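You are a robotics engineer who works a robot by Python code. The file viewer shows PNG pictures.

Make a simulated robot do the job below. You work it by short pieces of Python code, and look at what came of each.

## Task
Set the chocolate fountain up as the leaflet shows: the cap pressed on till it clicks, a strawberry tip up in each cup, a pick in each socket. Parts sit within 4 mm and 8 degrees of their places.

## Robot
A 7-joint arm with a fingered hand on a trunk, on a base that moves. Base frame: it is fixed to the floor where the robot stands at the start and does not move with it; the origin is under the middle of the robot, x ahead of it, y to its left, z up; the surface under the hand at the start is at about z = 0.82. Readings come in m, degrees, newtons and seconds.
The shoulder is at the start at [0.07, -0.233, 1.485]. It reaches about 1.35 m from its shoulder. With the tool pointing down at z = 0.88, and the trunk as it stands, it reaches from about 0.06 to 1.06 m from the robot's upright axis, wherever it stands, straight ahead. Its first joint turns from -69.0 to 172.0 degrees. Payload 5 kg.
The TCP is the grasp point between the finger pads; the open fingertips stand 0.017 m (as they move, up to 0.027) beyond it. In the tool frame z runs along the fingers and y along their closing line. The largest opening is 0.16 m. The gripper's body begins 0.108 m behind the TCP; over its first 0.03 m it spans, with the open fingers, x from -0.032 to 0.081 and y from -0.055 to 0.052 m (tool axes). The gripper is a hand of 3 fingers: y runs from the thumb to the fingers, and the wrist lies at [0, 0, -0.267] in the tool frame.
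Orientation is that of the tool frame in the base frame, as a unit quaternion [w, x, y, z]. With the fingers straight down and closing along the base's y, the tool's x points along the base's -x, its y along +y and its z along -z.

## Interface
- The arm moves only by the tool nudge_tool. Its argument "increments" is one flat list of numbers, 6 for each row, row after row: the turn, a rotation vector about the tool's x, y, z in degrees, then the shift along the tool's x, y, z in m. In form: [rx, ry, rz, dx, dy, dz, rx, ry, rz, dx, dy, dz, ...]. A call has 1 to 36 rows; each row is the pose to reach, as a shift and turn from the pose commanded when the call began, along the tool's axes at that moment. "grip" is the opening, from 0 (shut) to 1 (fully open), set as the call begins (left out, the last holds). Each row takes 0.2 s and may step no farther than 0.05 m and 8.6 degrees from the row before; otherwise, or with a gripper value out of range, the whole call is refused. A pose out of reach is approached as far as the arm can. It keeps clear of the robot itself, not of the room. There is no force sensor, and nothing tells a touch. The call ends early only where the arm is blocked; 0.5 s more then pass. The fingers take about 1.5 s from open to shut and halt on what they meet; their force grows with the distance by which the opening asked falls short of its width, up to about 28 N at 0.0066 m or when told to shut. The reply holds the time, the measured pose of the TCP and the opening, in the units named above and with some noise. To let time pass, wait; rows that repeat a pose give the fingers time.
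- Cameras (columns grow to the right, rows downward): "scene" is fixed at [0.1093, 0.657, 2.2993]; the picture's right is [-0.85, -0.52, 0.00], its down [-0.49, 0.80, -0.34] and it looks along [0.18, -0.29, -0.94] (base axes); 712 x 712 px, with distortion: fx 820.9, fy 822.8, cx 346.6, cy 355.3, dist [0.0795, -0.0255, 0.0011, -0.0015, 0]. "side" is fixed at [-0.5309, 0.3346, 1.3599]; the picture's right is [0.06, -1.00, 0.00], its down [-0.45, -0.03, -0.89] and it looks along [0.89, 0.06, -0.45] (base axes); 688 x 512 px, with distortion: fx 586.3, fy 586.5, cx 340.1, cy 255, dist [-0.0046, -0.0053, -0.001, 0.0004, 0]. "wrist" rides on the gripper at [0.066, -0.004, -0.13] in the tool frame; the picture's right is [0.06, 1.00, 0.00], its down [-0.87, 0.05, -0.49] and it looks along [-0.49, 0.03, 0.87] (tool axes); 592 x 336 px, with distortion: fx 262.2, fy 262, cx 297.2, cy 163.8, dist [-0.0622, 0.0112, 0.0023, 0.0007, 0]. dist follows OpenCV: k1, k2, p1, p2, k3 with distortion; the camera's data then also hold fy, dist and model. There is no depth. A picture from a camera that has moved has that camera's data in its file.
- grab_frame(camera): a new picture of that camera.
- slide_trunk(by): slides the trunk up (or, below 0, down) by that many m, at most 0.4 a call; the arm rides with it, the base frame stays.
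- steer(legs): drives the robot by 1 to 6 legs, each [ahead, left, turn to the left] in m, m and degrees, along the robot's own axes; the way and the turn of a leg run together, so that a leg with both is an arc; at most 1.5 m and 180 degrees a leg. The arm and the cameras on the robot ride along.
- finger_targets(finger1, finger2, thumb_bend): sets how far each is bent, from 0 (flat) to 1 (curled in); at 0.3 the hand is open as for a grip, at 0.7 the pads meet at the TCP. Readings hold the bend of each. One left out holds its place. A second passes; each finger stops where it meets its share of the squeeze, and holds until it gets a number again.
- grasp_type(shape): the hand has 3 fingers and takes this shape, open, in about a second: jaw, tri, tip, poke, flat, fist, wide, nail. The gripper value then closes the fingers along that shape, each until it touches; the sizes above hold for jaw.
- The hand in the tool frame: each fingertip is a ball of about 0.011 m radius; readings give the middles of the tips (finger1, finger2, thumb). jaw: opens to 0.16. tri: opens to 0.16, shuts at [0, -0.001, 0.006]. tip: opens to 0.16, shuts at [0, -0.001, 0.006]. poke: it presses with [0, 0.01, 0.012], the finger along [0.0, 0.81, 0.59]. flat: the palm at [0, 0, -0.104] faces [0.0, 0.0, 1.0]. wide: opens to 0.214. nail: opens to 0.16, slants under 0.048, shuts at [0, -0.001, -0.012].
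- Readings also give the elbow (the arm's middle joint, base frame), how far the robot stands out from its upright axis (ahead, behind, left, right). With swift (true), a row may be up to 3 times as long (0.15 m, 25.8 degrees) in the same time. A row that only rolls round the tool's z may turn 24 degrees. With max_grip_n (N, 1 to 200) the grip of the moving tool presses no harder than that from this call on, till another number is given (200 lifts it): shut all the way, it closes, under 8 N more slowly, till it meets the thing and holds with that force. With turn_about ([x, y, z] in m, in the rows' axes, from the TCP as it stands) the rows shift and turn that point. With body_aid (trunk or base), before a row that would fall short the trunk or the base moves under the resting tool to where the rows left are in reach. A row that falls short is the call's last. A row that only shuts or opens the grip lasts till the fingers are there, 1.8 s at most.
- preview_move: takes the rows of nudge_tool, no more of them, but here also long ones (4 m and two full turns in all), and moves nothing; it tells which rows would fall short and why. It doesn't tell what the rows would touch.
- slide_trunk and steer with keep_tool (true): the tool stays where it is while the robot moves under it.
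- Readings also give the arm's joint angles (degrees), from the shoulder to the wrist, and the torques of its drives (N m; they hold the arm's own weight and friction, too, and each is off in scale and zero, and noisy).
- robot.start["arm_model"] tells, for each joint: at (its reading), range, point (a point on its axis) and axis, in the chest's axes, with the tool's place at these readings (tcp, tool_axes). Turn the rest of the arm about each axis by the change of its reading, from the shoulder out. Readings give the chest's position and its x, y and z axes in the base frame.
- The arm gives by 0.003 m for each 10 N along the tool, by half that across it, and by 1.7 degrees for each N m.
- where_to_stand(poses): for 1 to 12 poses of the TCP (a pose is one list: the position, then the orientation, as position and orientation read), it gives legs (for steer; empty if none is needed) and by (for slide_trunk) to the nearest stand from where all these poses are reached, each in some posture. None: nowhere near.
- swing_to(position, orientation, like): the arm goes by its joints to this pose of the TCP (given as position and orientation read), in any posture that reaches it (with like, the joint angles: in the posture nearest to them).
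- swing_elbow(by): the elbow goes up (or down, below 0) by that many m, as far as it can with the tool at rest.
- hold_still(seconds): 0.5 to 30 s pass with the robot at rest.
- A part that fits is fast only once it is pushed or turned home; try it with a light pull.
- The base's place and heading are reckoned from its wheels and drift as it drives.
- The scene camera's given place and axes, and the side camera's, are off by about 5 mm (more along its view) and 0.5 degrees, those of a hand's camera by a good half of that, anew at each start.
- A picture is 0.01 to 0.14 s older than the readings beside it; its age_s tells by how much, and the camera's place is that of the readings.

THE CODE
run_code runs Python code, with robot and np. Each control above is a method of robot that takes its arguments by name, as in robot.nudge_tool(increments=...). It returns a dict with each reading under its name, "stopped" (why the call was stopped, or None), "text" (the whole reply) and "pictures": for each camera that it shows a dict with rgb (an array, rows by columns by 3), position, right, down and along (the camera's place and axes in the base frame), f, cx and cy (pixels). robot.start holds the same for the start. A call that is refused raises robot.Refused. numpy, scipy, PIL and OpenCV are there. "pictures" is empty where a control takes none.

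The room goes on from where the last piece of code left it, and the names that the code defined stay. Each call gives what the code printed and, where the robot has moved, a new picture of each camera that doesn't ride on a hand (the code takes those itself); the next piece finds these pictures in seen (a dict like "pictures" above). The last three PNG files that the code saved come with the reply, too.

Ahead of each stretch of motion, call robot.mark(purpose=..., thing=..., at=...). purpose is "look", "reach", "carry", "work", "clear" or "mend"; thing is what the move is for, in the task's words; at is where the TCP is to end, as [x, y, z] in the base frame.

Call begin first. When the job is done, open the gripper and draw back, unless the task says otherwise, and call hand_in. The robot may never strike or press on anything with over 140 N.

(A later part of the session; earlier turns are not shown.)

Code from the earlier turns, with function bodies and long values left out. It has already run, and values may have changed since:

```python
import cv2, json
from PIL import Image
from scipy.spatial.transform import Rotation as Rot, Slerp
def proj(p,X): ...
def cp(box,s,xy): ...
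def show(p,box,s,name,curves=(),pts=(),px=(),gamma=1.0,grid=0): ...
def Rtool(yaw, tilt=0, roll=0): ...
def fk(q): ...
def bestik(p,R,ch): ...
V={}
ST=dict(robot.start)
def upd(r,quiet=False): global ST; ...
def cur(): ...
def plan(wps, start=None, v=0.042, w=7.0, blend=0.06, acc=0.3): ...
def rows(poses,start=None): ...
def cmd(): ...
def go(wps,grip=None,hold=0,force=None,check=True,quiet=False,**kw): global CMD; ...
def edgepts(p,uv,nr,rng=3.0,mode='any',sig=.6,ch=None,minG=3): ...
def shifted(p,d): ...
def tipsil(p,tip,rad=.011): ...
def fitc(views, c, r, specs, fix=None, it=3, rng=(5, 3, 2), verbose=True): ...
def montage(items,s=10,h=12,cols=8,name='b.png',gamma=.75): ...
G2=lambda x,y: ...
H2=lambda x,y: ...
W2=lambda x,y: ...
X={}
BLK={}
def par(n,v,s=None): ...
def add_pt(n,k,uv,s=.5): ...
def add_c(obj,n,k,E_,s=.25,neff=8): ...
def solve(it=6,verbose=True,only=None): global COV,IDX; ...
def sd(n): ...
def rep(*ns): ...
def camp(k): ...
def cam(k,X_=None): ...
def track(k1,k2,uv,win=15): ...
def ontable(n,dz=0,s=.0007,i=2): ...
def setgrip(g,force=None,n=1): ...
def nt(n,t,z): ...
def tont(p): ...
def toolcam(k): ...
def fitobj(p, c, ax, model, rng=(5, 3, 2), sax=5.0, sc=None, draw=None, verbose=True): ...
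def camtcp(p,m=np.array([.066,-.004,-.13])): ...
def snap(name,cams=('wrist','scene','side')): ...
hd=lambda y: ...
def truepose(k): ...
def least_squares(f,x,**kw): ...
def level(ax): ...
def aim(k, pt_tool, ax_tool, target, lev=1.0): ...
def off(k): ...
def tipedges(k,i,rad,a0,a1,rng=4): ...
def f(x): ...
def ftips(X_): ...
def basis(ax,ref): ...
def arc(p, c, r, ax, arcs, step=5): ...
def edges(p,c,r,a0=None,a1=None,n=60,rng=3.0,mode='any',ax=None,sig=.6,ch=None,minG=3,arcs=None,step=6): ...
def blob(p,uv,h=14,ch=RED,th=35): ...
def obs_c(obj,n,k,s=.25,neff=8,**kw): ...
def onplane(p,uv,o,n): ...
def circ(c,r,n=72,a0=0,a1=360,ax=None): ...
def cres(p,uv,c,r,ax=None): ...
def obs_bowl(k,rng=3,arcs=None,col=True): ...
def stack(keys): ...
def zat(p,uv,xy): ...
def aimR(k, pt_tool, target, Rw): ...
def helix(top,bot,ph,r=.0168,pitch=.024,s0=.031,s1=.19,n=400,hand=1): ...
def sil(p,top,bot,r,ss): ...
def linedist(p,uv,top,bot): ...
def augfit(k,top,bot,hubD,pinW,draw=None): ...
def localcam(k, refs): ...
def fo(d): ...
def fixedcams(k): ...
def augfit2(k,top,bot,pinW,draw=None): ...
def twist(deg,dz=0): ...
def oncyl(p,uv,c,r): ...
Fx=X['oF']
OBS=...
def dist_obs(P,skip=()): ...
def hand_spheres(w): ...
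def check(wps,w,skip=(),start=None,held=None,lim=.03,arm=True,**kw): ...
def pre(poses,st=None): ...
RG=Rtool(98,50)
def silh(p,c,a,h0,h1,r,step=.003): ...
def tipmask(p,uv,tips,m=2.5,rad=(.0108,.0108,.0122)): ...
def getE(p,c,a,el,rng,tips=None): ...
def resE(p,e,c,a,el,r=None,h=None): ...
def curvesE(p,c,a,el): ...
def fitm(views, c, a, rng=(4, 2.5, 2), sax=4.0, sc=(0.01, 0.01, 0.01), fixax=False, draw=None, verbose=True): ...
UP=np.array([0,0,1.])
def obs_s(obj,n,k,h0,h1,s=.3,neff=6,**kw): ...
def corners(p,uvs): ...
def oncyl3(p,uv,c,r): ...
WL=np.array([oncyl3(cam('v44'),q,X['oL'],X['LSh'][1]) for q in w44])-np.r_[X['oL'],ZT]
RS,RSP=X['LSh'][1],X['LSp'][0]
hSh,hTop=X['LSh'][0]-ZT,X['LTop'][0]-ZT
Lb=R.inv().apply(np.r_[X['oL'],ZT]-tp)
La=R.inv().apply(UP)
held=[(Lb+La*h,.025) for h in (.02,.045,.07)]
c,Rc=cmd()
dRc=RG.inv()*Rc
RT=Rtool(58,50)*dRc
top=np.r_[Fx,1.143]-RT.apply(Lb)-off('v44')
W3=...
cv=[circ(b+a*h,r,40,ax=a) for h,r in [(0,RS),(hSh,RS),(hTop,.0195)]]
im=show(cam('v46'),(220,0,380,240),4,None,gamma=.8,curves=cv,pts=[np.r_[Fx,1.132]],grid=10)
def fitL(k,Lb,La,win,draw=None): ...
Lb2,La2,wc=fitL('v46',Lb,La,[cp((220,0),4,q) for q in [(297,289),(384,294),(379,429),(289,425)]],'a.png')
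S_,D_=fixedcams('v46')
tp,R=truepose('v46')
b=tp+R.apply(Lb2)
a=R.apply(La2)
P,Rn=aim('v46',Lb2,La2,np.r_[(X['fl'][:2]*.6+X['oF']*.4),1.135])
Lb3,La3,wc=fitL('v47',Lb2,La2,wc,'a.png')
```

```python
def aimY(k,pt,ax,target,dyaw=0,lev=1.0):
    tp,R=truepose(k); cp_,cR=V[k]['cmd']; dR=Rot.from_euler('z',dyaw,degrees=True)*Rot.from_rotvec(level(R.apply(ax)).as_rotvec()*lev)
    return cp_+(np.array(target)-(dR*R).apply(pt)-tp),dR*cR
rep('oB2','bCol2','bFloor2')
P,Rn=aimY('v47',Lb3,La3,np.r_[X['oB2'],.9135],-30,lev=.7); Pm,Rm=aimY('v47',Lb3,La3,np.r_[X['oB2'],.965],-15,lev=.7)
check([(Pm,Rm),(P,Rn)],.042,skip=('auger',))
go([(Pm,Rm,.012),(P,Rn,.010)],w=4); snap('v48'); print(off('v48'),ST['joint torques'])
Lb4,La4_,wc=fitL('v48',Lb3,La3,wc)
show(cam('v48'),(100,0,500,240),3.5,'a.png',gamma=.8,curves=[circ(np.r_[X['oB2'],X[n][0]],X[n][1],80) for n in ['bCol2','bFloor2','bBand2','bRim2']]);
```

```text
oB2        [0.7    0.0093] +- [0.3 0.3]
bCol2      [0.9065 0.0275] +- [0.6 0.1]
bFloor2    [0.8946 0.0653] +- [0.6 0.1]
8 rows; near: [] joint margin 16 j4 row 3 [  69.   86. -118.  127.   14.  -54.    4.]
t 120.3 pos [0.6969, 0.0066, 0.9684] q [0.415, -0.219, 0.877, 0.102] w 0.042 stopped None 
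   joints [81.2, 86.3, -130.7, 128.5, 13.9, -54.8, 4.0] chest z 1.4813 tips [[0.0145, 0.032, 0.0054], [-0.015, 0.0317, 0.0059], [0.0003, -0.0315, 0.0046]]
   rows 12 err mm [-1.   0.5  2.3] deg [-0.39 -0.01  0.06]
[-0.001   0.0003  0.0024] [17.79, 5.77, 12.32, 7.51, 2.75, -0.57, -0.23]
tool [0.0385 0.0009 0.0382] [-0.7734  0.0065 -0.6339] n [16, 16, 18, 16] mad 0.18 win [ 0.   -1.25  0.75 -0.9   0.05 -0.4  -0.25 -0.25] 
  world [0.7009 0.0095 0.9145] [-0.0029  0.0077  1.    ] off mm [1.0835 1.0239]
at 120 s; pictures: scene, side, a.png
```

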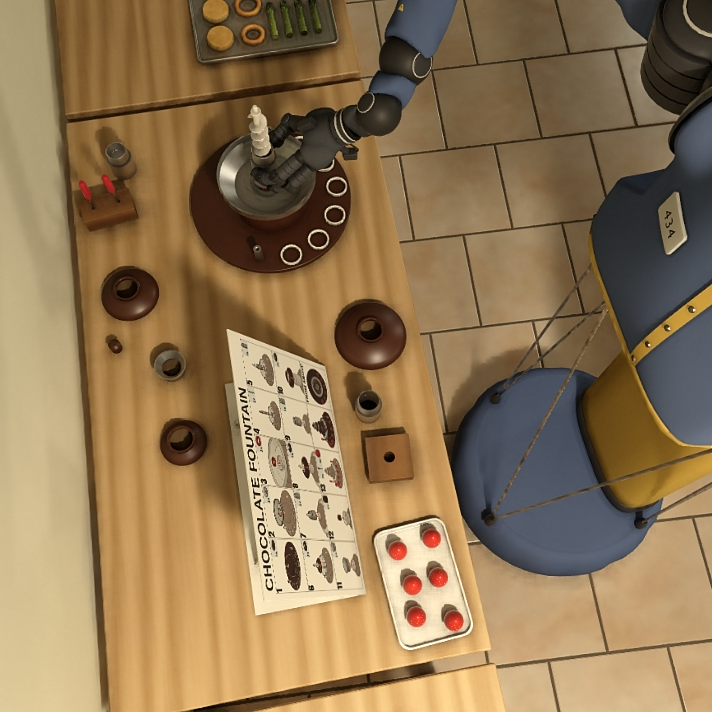

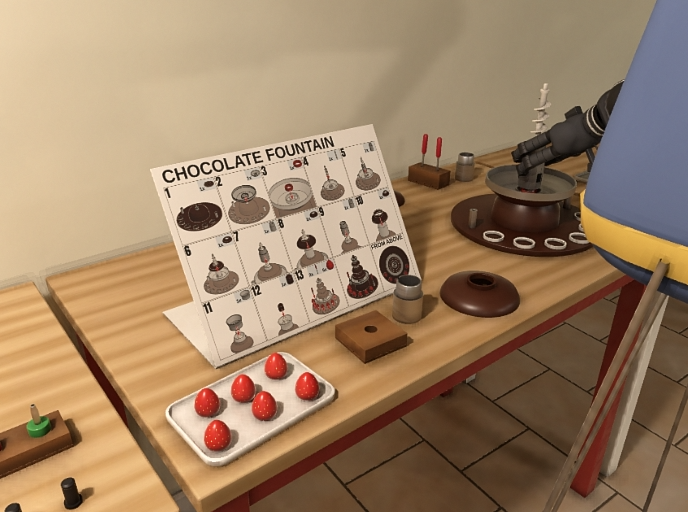

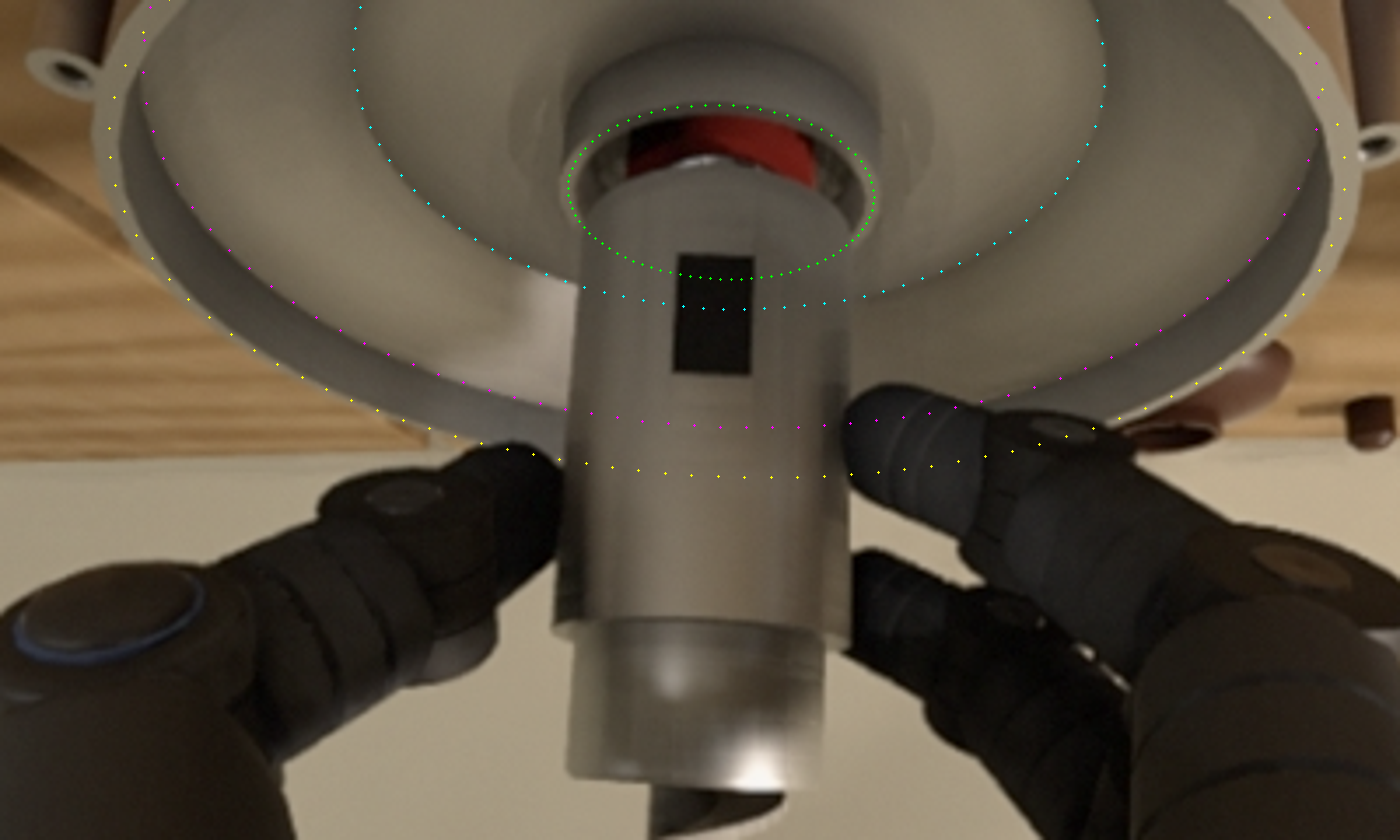

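```python
par('bColIn',[X['bCol2'][0],.0258]); BLK[('t','bColIn','z')]=(['bColIn','bCol2'],lambda X_:np.array([(X_['bColIn'][0]-X_['bCol2'][0])/.0003]),1.)
for it in range(2):
    e=[obs_c('oB2','bColIn','v48',mode='out',rng=2.5,arcs=[(-95,95)]),obs_c('oB2','bBand2','v48',rng=2.5,arcs=[(70,150),(210,290)],s=.35),obs_c('oB2','bFloor2','v48',rng=2.5,arcs=[(80,145),(215,280)],s=.35,minG=1.5),obs_c('oB2','bRim2','v48',mode='ridge',rng=3,arcs=[(60,120),(240,300)],s=.5)]
    add_pt('sockB','v48',cp((100,0),3.5,(66,71)),.5); add_pt('sockA','v48',cp((100,0),3.5,(1378,147)),.5); solve(4,False)
rep('oB2','bColIn','sockA','sockB'); print(X['e_v48'])
tp,R=truepose('v48'); print(tp+R.apply(Lb4))
P,Rn=aimY('v48',Lb4,La4_,np.r_[X['oB2'],X['bFloor2'][0]-.001],0,lev=.7); print(P,cmd()[0])
go([(P+[0,0,.016],Rn,.003,.001),(P,Rn,.004)]); snap('v49'); print(off('v49'),ST['joint torques'])
Lb5,La5,wc=fitL('v49',Lb4,La4_,wc)
show(cam('v49'),(100,0,500,240),3,'a.png',gamma=.8,curves=[circ(np.r_[X['oB2'],X[n][0]],X[n][1],80) for n in ['bColIn','bFloor2','bBand2','bRim2']]);
```

```text
oB2        [0.7    0.0093] +- [0.3 0.3]
bColIn     [0.9067 0.0261] +- [0.4 0.1]
sockA      [0.6432 0.1326 0.8744] +- [0.3 0.3 0.5]
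sockB      [ 0.7765 -0.104   0.8734] +- [0.8 0.5 0.8]
[ 0.0001 -0.0004  0.0002 -0.0005  0.      0.0005]
[0.701  0.0097 0.9142]
[0.697  0.0054 0.9455] [0.6979 0.0061 0.9661]
t 121.9 pos [0.6942, 0.0053, 0.9514] q [0.417, -0.216, 0.876, 0.108] w 0.0424 stopped None 
   joints [73.8, 85.0, -126.2, 126.9, 18.9, -53.9, 1.8] chest z 1.4822 tips [[0.0154, 0.0299, 0.0048], [-0.015, 0.0317, 0.0059], [0.0003, -0.0315, 0.0046]]
   rows 6 err mm [-2.8 -0.1  5.9] deg [ 0.14 -0.2   0.04]
[-0.0028 -0.0003  0.0061] [14.78, 11.92, 7.85, 5.6, 1.29, -0.04, -0.04]
tool [0.0363 0.0002 0.0403] [-0.7466  0.0057 -0.6652] n [15, 14, 2, 1] mad 0.09 win [-0.25 -0.    0.05  1.2   1.75 -0.    2.25  1.8 ] 
  world [0.7014 0.0098 0.898 ] [-0.0404 -0.0252  0.9989] off mm [1.5436 1.2977]
at 122 s; pictures: scene, side, a.png
```

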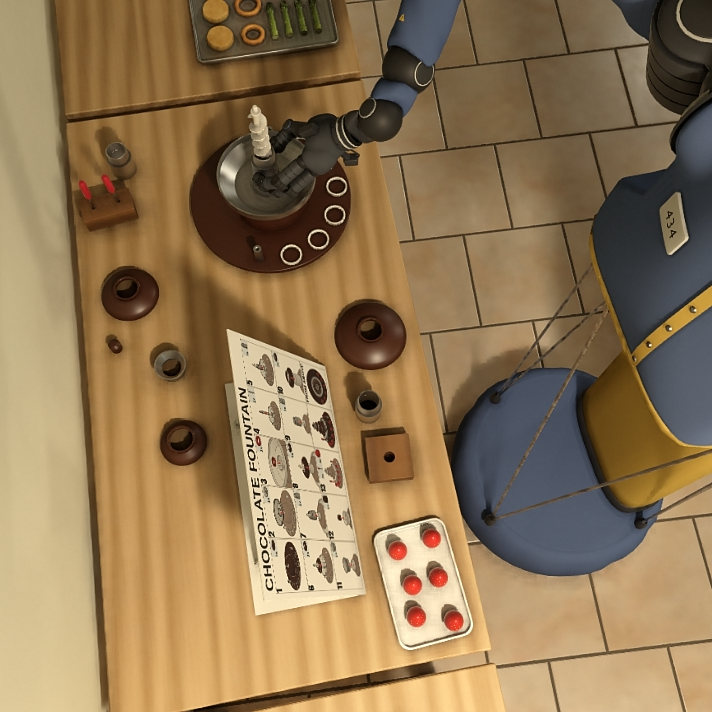

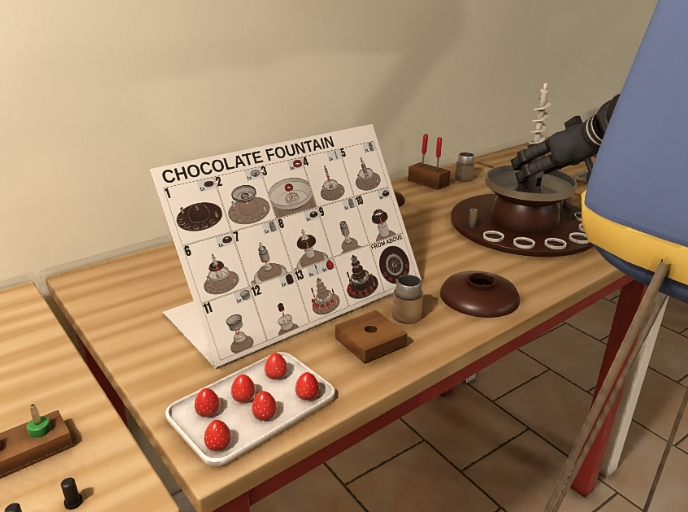

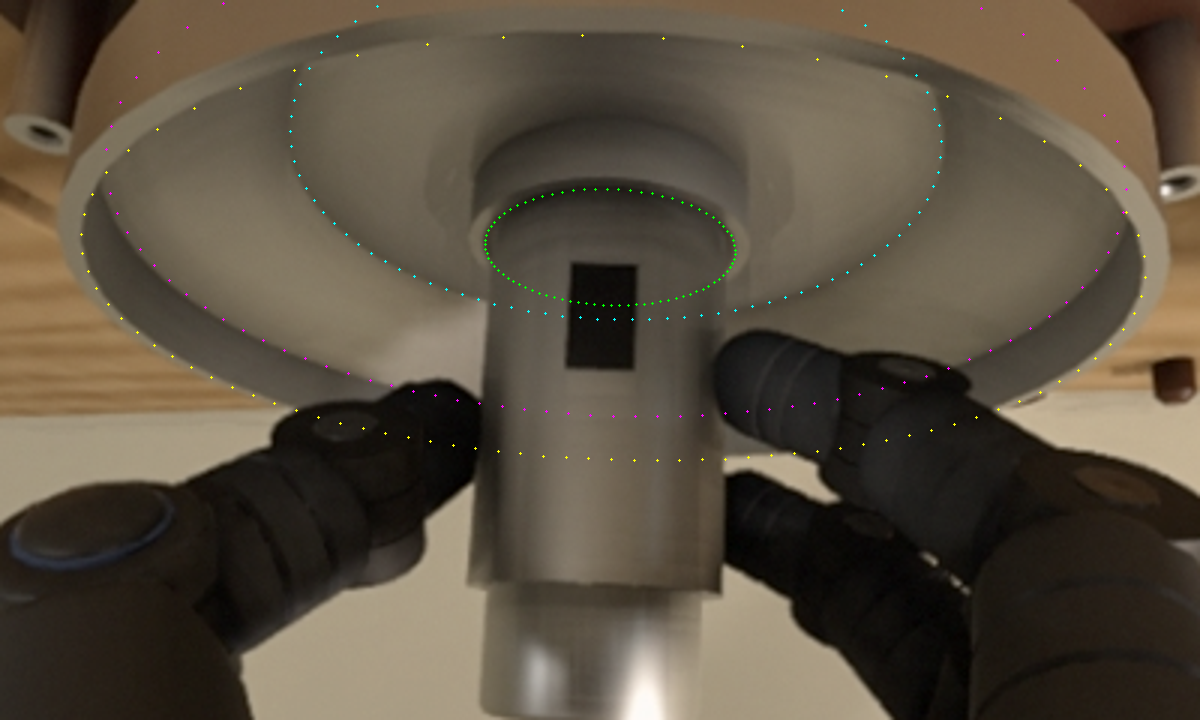

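```python
Image.fromarray(V['v49S']['rgb']).resize((1424,1424),Image.BICUBIC).save('a.png')
Image.fromarray(V['v49D']['rgb']).resize((1376,1024),Image.BICUBIC).save('b.png')
Image.fromarray(V['v49']['rgb']).resize((1480,840),Image.BICUBIC).save('c.png')
```

```text
at 122 s; pictures: a.png, b.png, c.png
```

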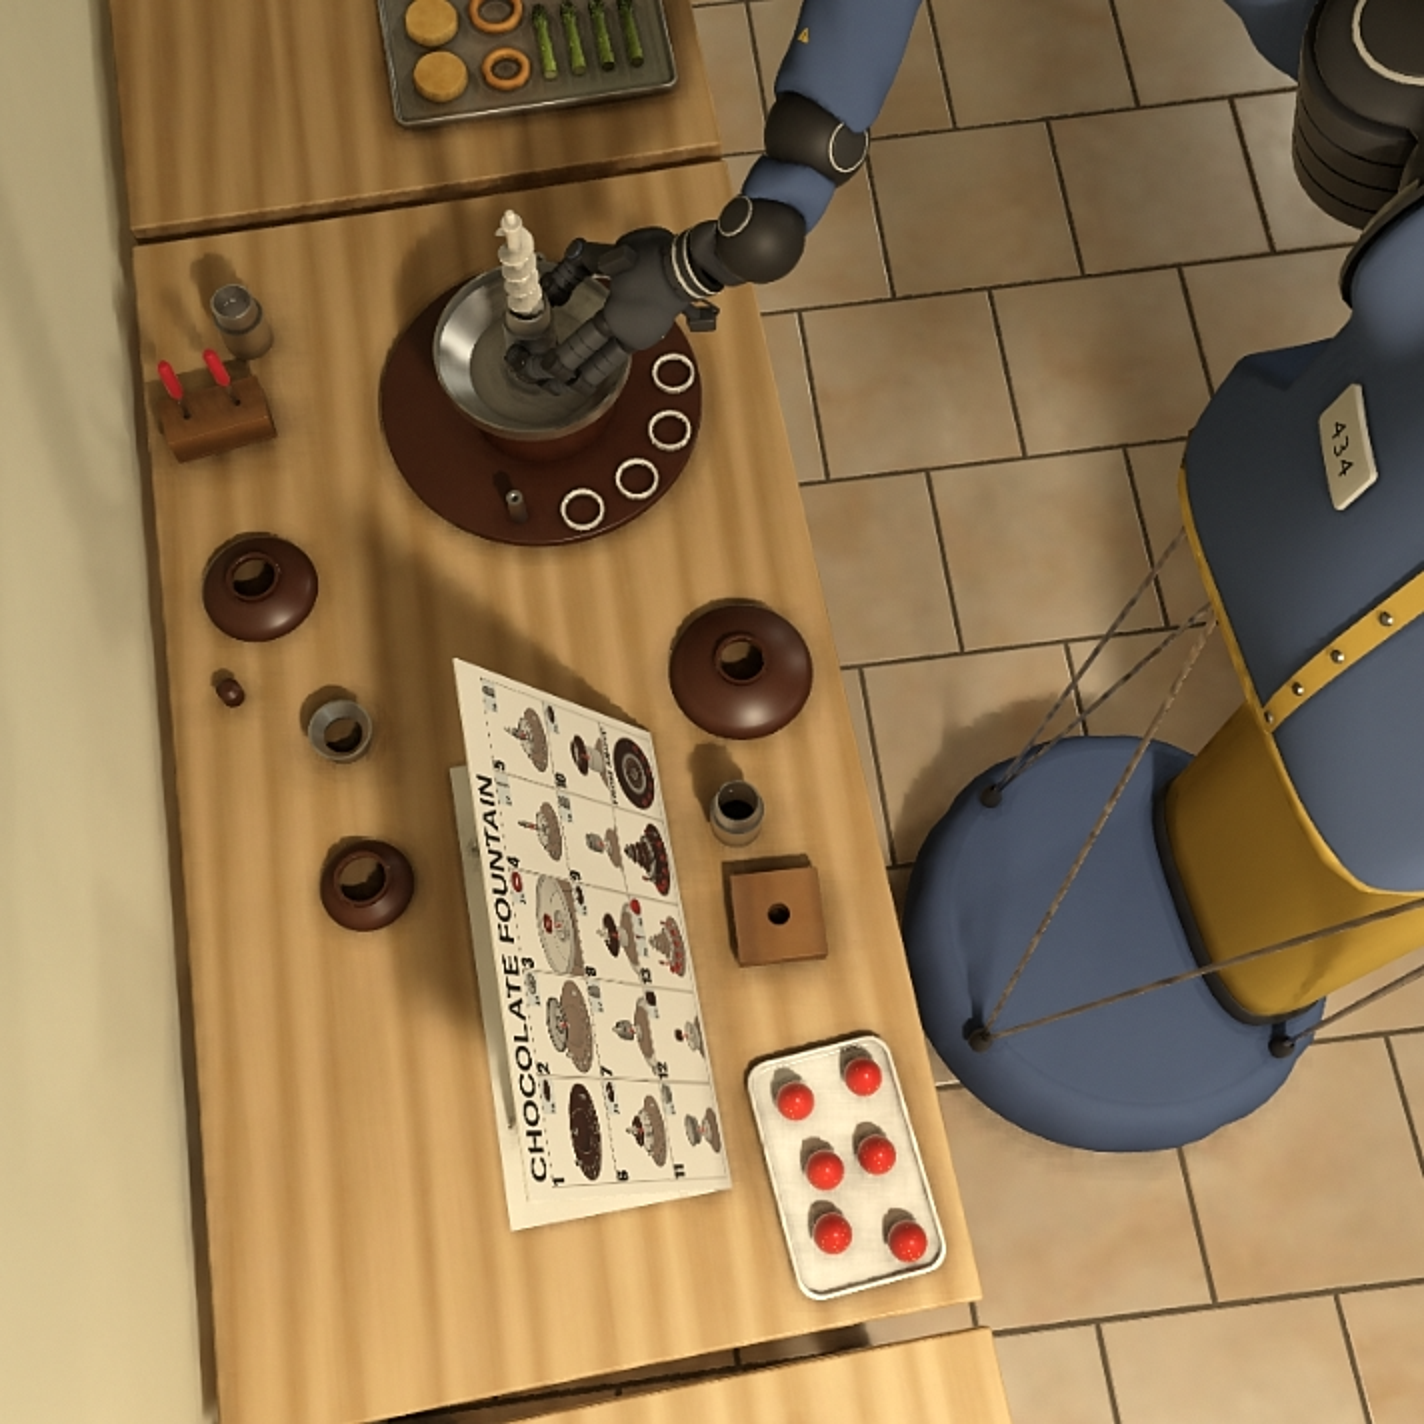

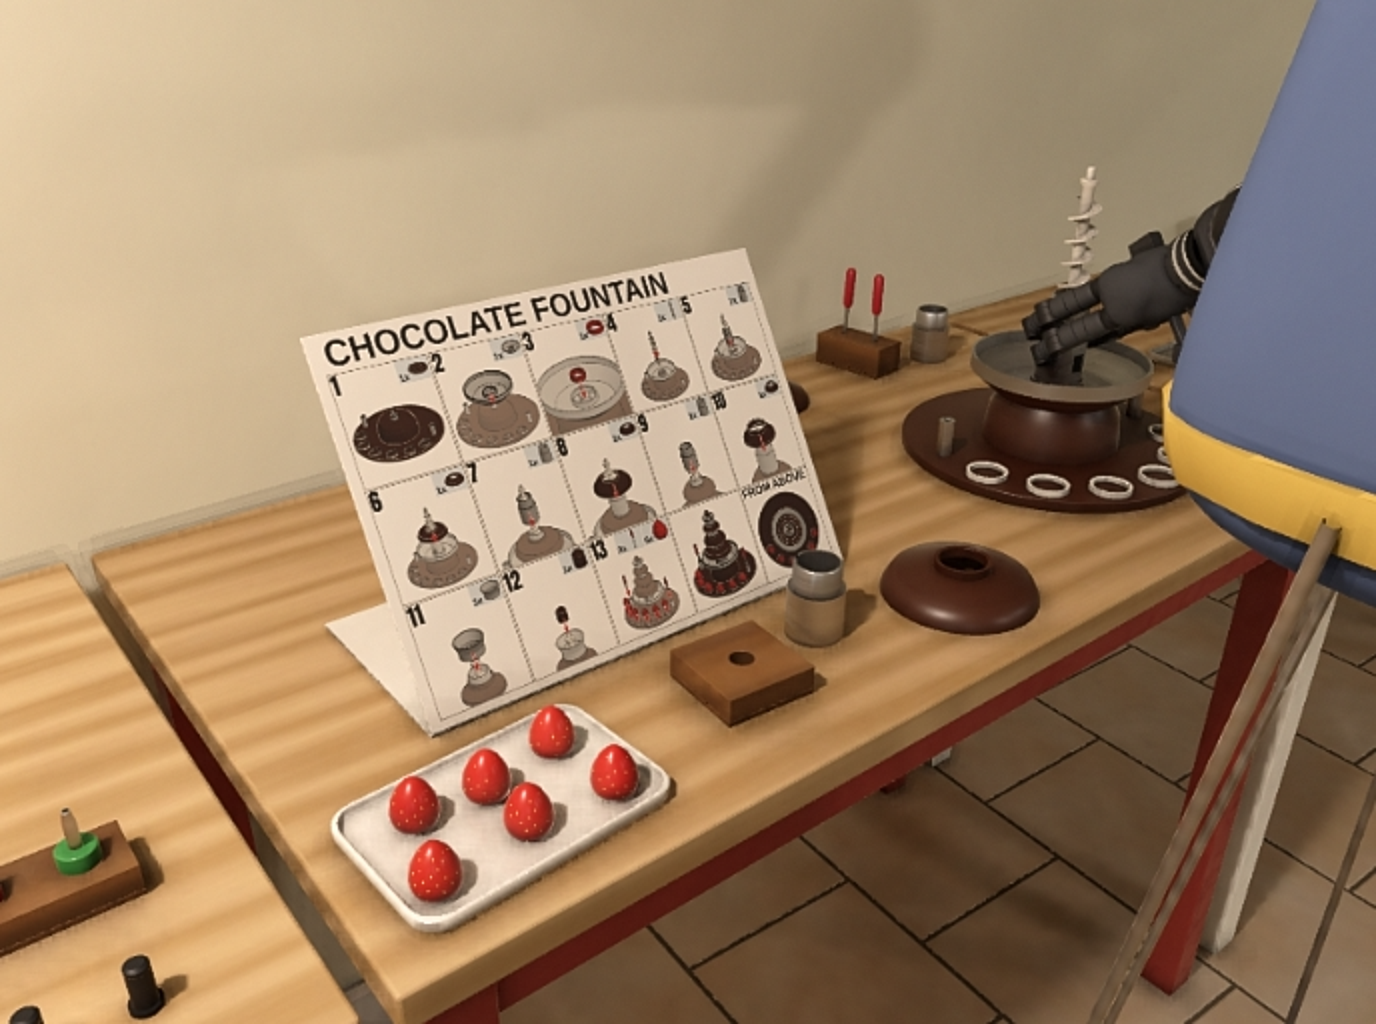

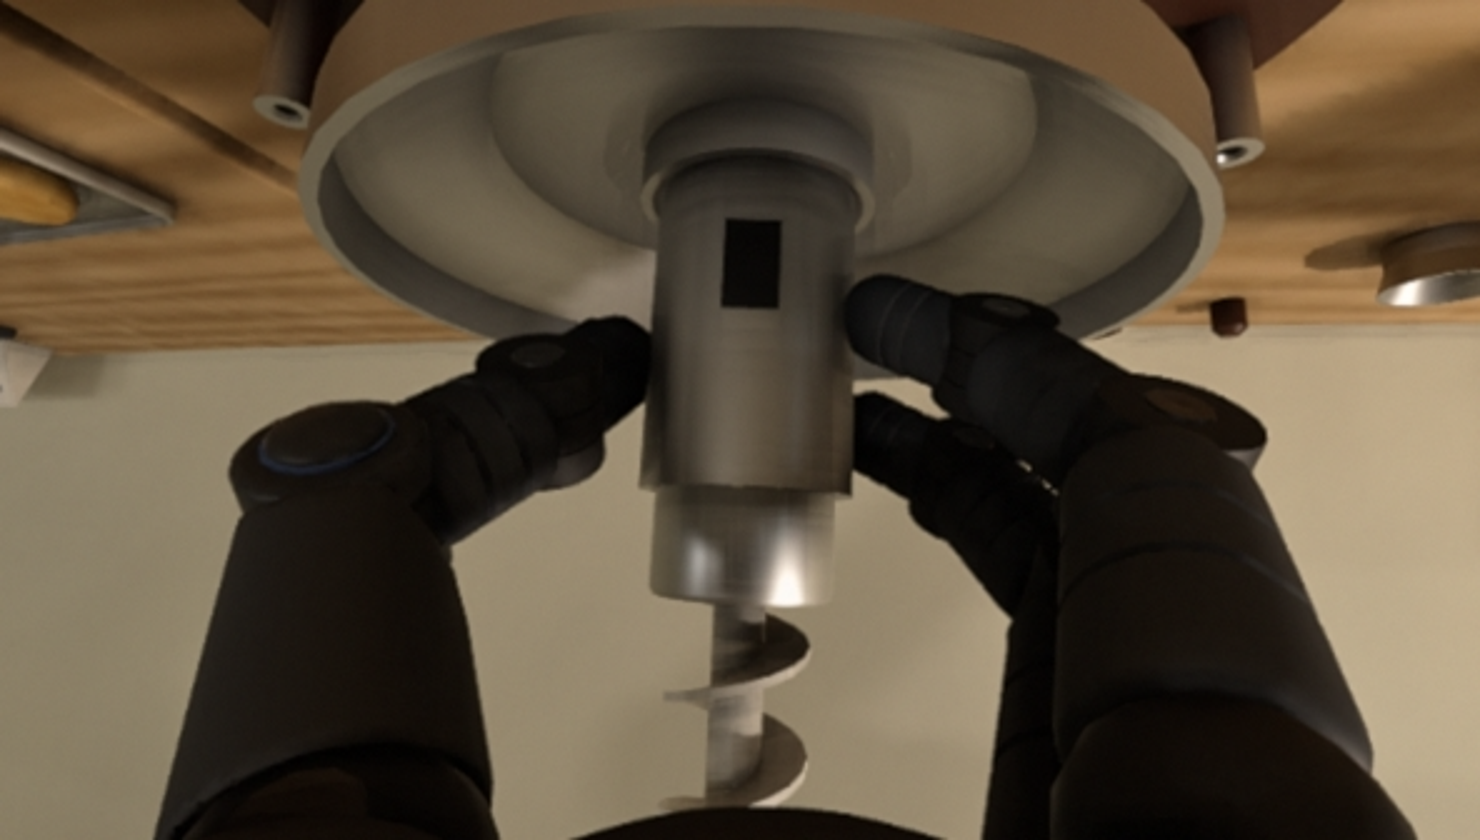

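```python
p0,R0=cmd(); print(p0, R0.apply([0,0,1]), R0.apply([1,0,0]))
Fx=np.array(X['oF'][:2]); print(Fx)
OBS['stack']=[(Fx,.0245,.89,.966),(Fx,.0205,.966,.989)]
zt=R0.apply([0,0,1])
for w in (.043,.065,.08):
    check([(p0+[0,0,.005],R0)],w)
    check([(p0+[0,0,.005],R0),(p0+[0,0,.005]-zt*.08,R0)],w)
```

```text
[0.697  0.0054 0.9455] [ 0.6823  0.3675 -0.632 ] [-0.5616 -0.29   -0.7749]
[0.6998 0.0085]
1 rows; near: [('bowl', 18, 'tip', 0), ('auger', 5, 'tip', 0), ('stack', -3, 'tip', 0)] joint margin 18 j4 row 0 [  71.   85. -123.  126.   17.  -54.    3.]
5 rows; near: [('bowl', 19, 'tip', 0), ('auger', 4, 'tip', 0), ('stack', -3, 'tip', 0)] joint margin 8 j4 row 4 [  63.   91. -115.  136.   21.  -56.   -4.]
1 rows; near: [('bowl', 17, 'finger', 0), ('auger', 16, 'tip', 0), ('stack', 8, 'tip', 0)] joint margin 18 j4 row 0 [  71.   85. -123.  126.   17.  -54.    3.]
5 rows; near: [('bowl', 16, 'finger', 0), ('auger', 15, 'tip', 1), ('stack', 8, 'tip', 0)] joint margin 8 j4 row 4 [  63.   91. -115.  136.   21.  -56.   -4.]
1 rows; near: [('bowl', 12, 'finger', 0), ('auger', 23, 'tip', 0), ('stack', 16, 'tip', 0)] joint margin 18 j4 row 0 [  71.   85. -123.  126.   17.  -54.    3.]
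5 rows; near: [('bowl', 12, 'finger', 0), ('auger', 23, 'tip', 1), ('stack', 15, 'tip', 0)] joint margin 8 j4 row 4 [  63.   91. -115.  136.   21.  -56.   -4.]
at 122 s; pictures: none, as the robot has not moved
```

```python
robot.mark(purpose='clear',thing='long sleeve',at=list(map(float,p0+[0,0,.004])))
go([(p0+[-.001,0,.004],R0)],grip=.46,hold=2)
snap('v50')
p=cam('v50'); c=np.r_[X['oB2'][:2],0]
show(p,(200,0,400,336),3,'a.png',curves=[circ(c+[0,0,.9655],RS),circ(c+[0,0,.9885],RSP),circ(c+[0,0,.9067],.0261)],gamma=.8)
print(off('v50'))
```

```text
t 122.9 pos [0.6944, 0.0058, 0.9517] q [0.415, -0.217, 0.877, 0.107] w 0.0682 stopped None 
   joints [74.0, 85.1, -126.1, 127.1, 18.4, -54.0, 1.9] chest z 1.482 tips [[0.0153, 0.0438, 0.006], [-0.0153, 0.045, 0.0062], [0.0004, -0.047, 0.0066]]
   rows 3 err mm [-1.6  0.4  2.2] deg [-0.07  0.01  0.09]
[-0.0007  0.0007  0.0025]
at 123 s; pictures: scene, side, a.png
```

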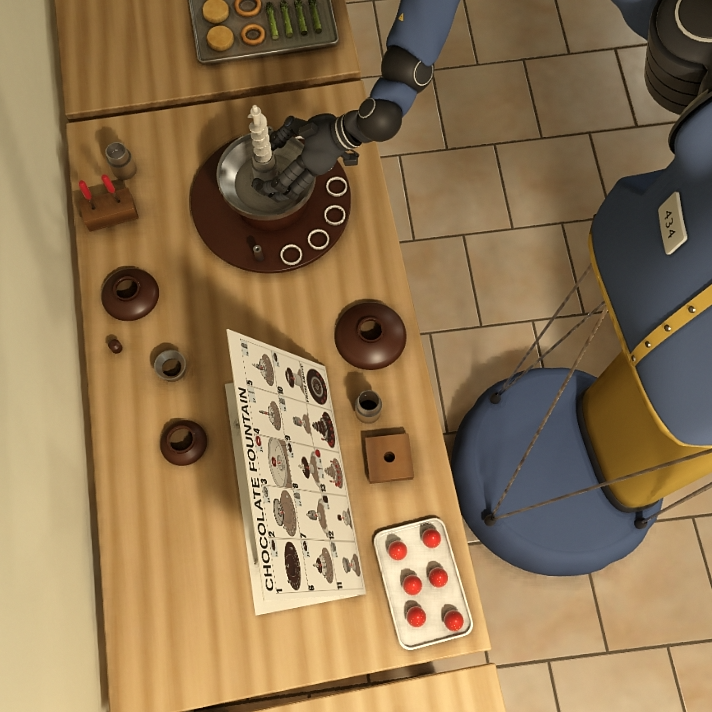

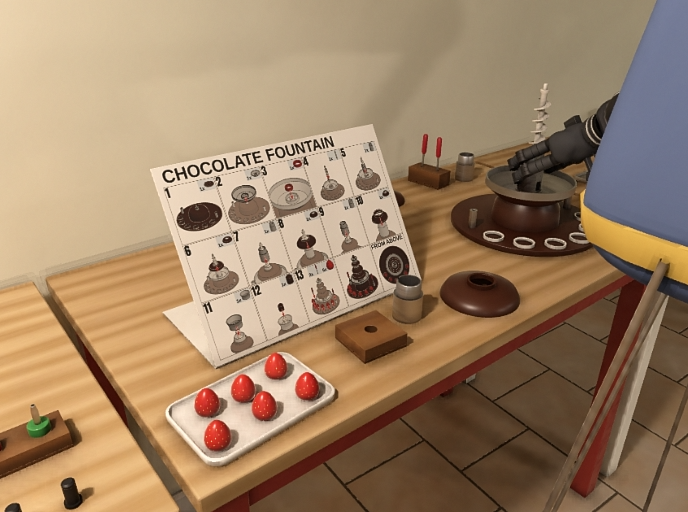

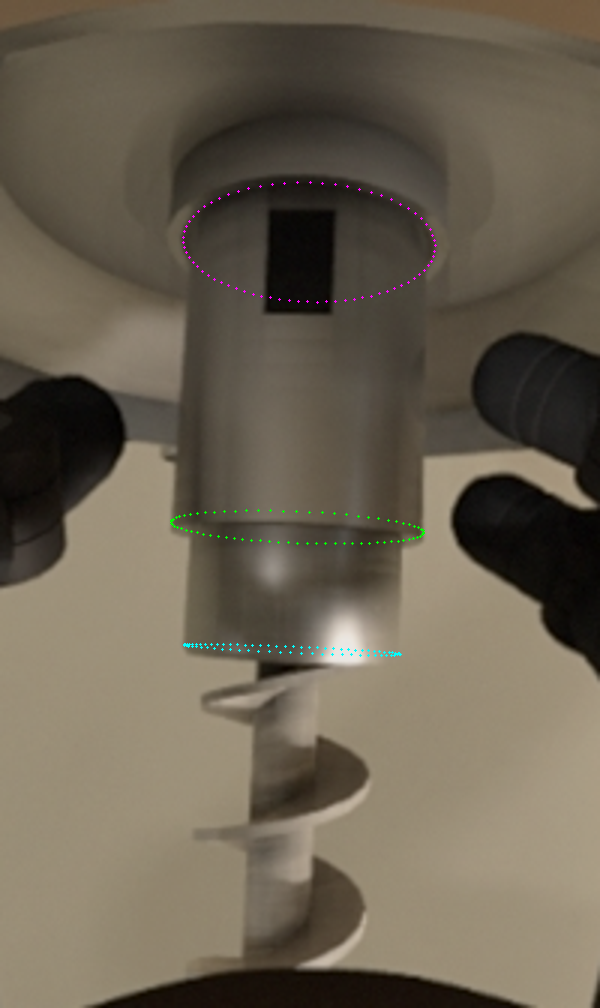

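```python
print(WL, hSh)
p=cam('v50')
els=[('s',.016,.066,RS,dict(minG=2)),('s',.076,.09,RSP,dict(minG=3,step=.002)),('c',hSh,RS,dict(arcs=[(-80,80)],minG=2,rng=2)),('c',.094,RSP,dict(arcs=[(-80,-30),(30,80)],minG=2,rng=2))]
b,a=fitm([(p,els,None,1)],np.r_[X['oB2'][:2],.8966],UP,draw='a.png',sc=(.002,.002,.01))
win=np.array([cp((200,0),3,q) for q in [(268,210),(335,210),(332,314),(265,313)]])
wc=corners(V['v50'],win); print(wc)
print(oncyl3(p,wc[0],b,a,RS) if False else '')
```

```text
[[ 0.0099 -0.0224  0.0139]
 [-0.0018 -0.0244  0.014 ]
 [-0.0015 -0.0244  0.0339]
 [ 0.01   -0.0223  0.0339]] 0.07063800568804302
bottom [0.7011 0.0099 0.8968] axis [-0.0103 -0.0085  0.9999] n [[30, 15, 25, 12]] mad 0.10 sd [0.42 0.26 0.1  0.23 0.16]
[[288.7836  69.7501]
 [311.7559  70.4089]
 [309.8002 104.3863]
 [287.5645 103.9143]]

at 123 s; pictures: a.png
```

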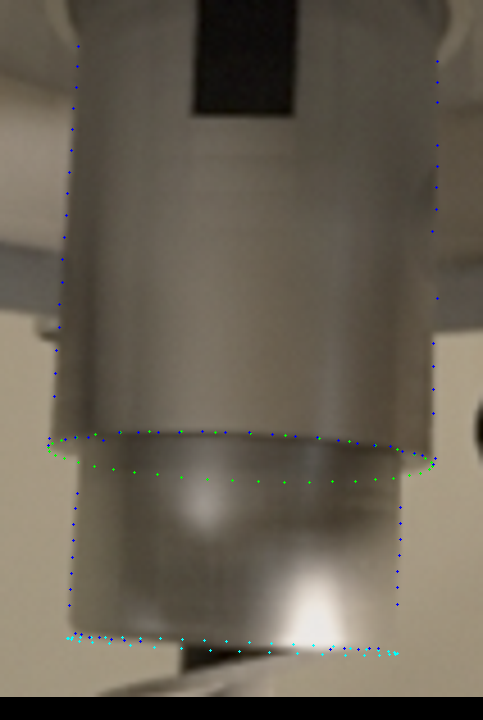

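```python
ks=[k for k in V if k[0]=='v' and k[1:].isdigit()]
T=[]
for k in ks:
    im=np.array(Image.fromarray(V[k]['rgb']).resize((222,126))); cv2.putText(im,k,(2,14),0,.5,(0,255,0),1); T.append(im)
while len(T)%7: T.append(T[0]*0)
Image.fromarray(np.vstack([np.hstack(T[i:i+7]) for i in range(0,len(T),7)])).save('a.png')
print({k:np.round(v,4) for k,v in X.items() if not k.startswith('pv') and np.size(v)<=6 and not k[1:].isdigit()})
```

```text
{'scene': array([-0.0002,  0.0015, -0.0027, -0.0041, -0.0021, -0.0032]), 'side': array([-0.0024,  0.0023, -0.0039, -0.0076,  0.0017, -0.0098]), 'wrist': array([-0.0008,  0.0023, -0.0048, -0.0015, -0.0021, -0.0009]), 'sockA': array([0.6432, 0.1326, 0.8744]), 'e_v1': array([ 0.    ,  0.0004, -0.    , -0.0015,  0.0001, -0.0003]), 'sockB': array([ 0.7765, -0.104 ,  0.8734]), 'peg': array([0.6997, 0.0086, 0.9258]), 'cup1': array([0.5926, 0.0947, 0.8397]), 'cup2': array([0.5663, 0.037 , 0.8405]), 'cup3': array([ 0.5684, -0.0263,  0.8403]), 'ph1': array([0.972 , 0.2263, 0.8608]), 'e_v2': array([-0.0003, -0.0002, -0.0004,  0.0022, -0.0017,  0.    ]), 'ph2': array([0.9399, 0.1882, 0.8612]), 'lsl': array([0.5091, 0.2614, 0.9165]), 'ssl': array([0.297 , 0.2804, 0.8896]), 'aug': array([0.2055, 0.3437, 1.0499]), 'lfTL': array([0.2507, 0.668 , 1.0796]), 'lfTR': array([0.5246, 0.3538, 1.0843]), 'lfBL': array([0.1282, 0.5599, 0.8234]), 'lfBR': array([0.4133, 0.2503, 0.8249]), 'footR': array([0.5538, 0.3809, 0.824 ]), 'footL': array([0.268 , 0.6903, 0.823 ]), 'bowl': array([0.4652, 0.6787, 0.8232]), 'e_v3': array([ 0.    ,  0.    , -0.0004,  0.0001,  0.0008,  0.0004]), 'ring': array([0.5941, 0.3429, 0.8308]), 'crown': array([0.6508, 0.4108, 0.8491]), 'blkT': array([0.1499, 0.3491, 0.8448]), 'oBowl': array([0.4649, 0.6785]), 'bRim': array([0.8618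, 0.0929]), 'bFloor': array([0.8253, 0.0652]), 'bCol': array([0.8372, 0.0275]), 'drift': array([-0.0007,  0.0007,  0.0105]), 'e_v0': array([-0.    ,  0.    ,  0.    ,  0.0001,  0.0003,  0.0002]), 'zt': array([0.8221]), 'e_v4': array([-0.0003,  0.0003,  0.0006, -0.0003, -0.0003,  0.0001]), 'bBand': array([0.8476, 0.0914]), 'e_v5': array([0., 0., 0., 0., 0., 0.]), 'e_v6': array([0., 0., 0., 0., 0., 0.]), 'oF': array([0.6998, 0.0085]), 'hTop': array([0.8906, 0.0594]), 'pTop': array([0.829, 0.163]), 'boss': array([0.9045, 0.0122]), 'e_v7': array([-0.0002, -0.0001,  0.    ,  0.0001, -0.0006, -0.0001]), 'bossT': array([0.9056, 0.0101]), 'e_v8': array([-0.    , -0.0004, -0.    ,  0.0007, -0.0001,  0.    ]), 'e_v9': array([-0.0002,  0.0001, -0.    , -0.0002, -0.0004,  0.    ]), 'e_v10': array([-0.0008,  0.0001, -0.0005, -0.0004, -0.0001,  0.0007]), 'oB2': array([0.7   , 0.0093]), 'bRim2': array([0.9311, 0.0927]), 'bFloor2': array([0.8946, 0.0653]), 'bCol2': array([0.9065, 0.0276]), 'bBand2': array([0.9169, 0.0915]), 'e_v11': array([ 0.    , -0.0004,  0.    ,  0.0008, -0.0014, -0.0001]), 'e_v12': array([ 0.0002, -0.0004,  0.0002,  0.0011,  0.0004, -0.0001]), 'oRing': array([0.5965, 0.3406]), 'rIn': array([0.8311, 0.0122]), 'rOut': array([0.8311, 0.0172]), 'rBot': array([0.8221, 0.0171]), 'oCrown': array([0.65 , 0.403]), 'cTop': array([0.853, 0.028]), 'e_v13': array([ 0.0004, -0.0003,  0.0001,  0.0006,  0.0007, -0.    ]), 'rInB': array([0.8221, 0.0122]), 'tipr': array([0.0103, 0.0117]), 'e_v16': array([0., 0., 0., 0., 0., 0.]), 'e_v17': array([0., 0., 0., 0., 0., 0.]), 'e_v18': array([-0.    , -0.0004, -0.0002,  0.0004, -0.0003, -0.0005]), 'oRing2': array([0.5911, 0.2162]), 'cupT': array([0.84  , 0.0195]), 'oCup0': array([0.5931, 0.094 ]), 'oCup1': array([0.566 , 0.0362]), 'oCup2':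 array([ 0.568 , -0.0272]), 'oCup3': array([ 0.6001, -0.0843]), 'oCup4': array([ 0.6533, -0.1191]), 'oCup5': array([ 0.7162, -0.126 ]), 'e_v19': array([0., 0., 0., 0., 0., 0.]), 'e_v20': array([ 0.    , -0.    , -0.    ,  0.0001,  0.    , -0.    ]), 'e_v23': array([0., 0., 0., 0., 0., 0.]), 'e_v24': array([ 0.0003,  0.0003,  0.0002, -0.0004,  0.0007,  0.0001]), 'e_v25': array([ 0.0003,  0.    , -0.0003, -0.0001,  0.0004, -0.0001]), 'e_v26': array([0., 0., 0., 0., 0., 0.]), 'e_v28': array([-0.0001,  0.0002, -0.    , -0.0004, -0.0005, -0.0001]), 'e_v27': array([ 0.0004, -0.0001,  0.    ,  0.0004,  0.0016, -0.0006]), 'blk2': array([0.1997, 0.2875, 0.8448]), 'blk3': array([0.2609, 0.3362, 0.8448]), 'blk4': array([0.2124, 0.3975, 0.8448]), 'e_v29': array([ 0.0002,  0.0001, -0.    , -0.0002,  0.0002, -0.    ]), 'e_v30': array([0., 0., 0., 0., 0., 0.]), 'e_v31': array([0., 0., 0., 0., 0., 0.]), 'e_v32': array([0., 0., 0., 0., 0., 0.]), 'e_v33': array([0., 0., 0., 0., 0., 0.]), 'e_v34': array([-0.0002,  0.0001,  0.    , -0.0003, -0.0007, -0.0003]), 'e_v35': array([-0.,  0.,  0., -0., -0., -0.]), 'e_v37': array([-0.0002,  0.    ,  0.    , -0.0002, -0.0008, -0.0002]), 'hole': array([0.2163, 0.3382, 0.8449]), 'blkT2': array([0.1608, 0.3451, 0.8449]), 'blk32': array([0.2718, 0.3313, 0.845 ]), 'e_v36': array([ 0.    ,  0.0001,  0.    , -0.0003,  0.0001,  0.0001]), 'e_v38': array([-0.0001,  0.0001,  0.0003, -0.0008, -0.0006, -0.0002]), 'e_v39': array([0., 0., 0., 0., 0., 0.]), 'e_v40_12': array([0., 0., 0., 0., 0., 0.]), 'e_v40_23': array([0., 0., 0., 0., 0., 0.]), 'e_v40_33': array([0., 0., 0., 0., 0., 0.]), 'e_v40_42': array([0., 0., 0., 0., 0., 0.]), 'e_v40_51': array([0., 0., 0., 0., 0., 0.]), 'e_v40_60': array([0., 0., 0., 0., 0., 0.]), 'e_v40_69': array([0., 0., 0., 0., 0., 0.]),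 'e_v41': array([0., 0., 0., 0., 0., 0.]), 'e_v43': array([ 0.0003,  0.0003, -0.0004, -0.0002,  0.0008,  0.0001]), 'e_v42': array([0., 0., 0., 0., 0., 0.]), 'oL': array([0.5088, 0.2627]), 'LTop': array([0.9159, 0.0195]), 'LSh': array([0.8929, 0.0245]), 'LSp': array([0.0205]), 'e_v44': array([ 0.0002,  0.0002,  0.0005, -0.    ,  0.0005,  0.0004]), 'e_v45': array([0., 0., 0., 0., 0., 0.]), 'e_v46': array([ 0.    , -0.    , -0.    ,  0.0001,  0.    ,  0.    ]), 'fl': array([0.6999, 0.0096, 1.1183]), 'e_v47': array([0., 0., 0., 0., 0., 0.]), 'e_v48': array([ 0.0001, -0.0004,  0.0002, -0.0005,  0.    ,  0.0005]), 'bColIn': array([0.9067, 0.0261]), 'e_v49': array([0., 0., 0., 0., 0., 0.]), 'e_v50': array([0., 0., 0., 0., 0., 0.])}
at 123 s; pictures: a.png
```

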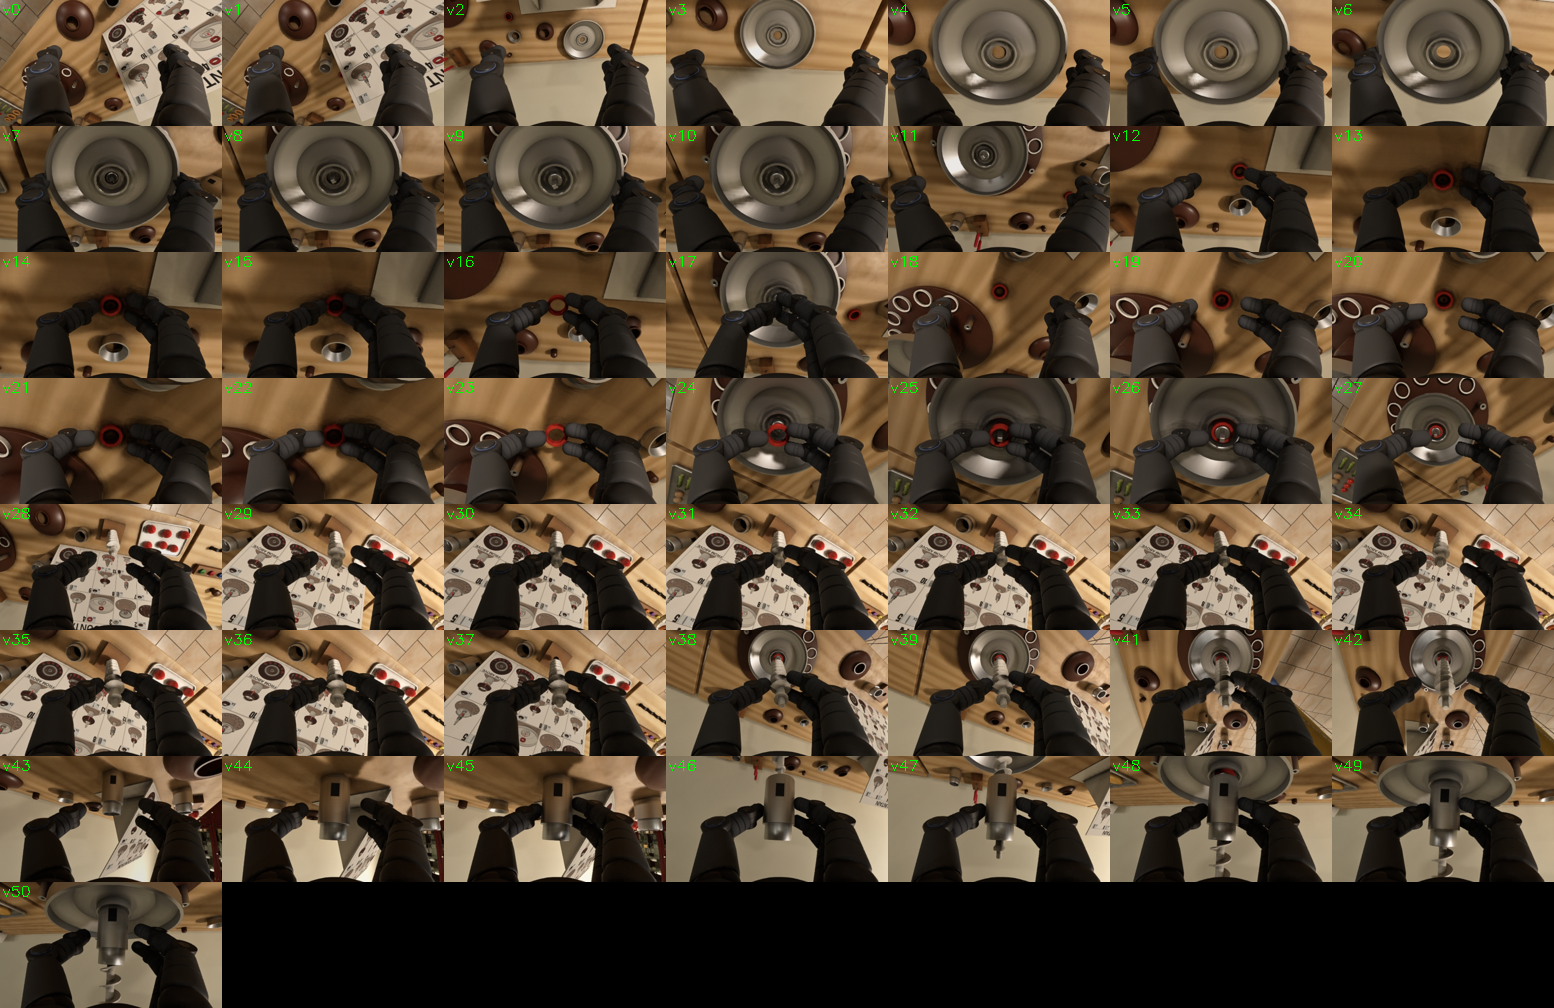

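```python
ims=[]
for k,box in (('v4',(240,80,360,200)),('v10',(240,80,360,200)),('v26',(240,80,360,200)),('v48',(240,0,360,120))):
    ims.append(show(V[k],box,6,None,gamma=.6))
Image.fromarray(np.vstack([np.hstack(ims[:2]),np.hstack(ims[2:])])).save('a.png')
```

```text
at 123 s; pictures: a.png
```

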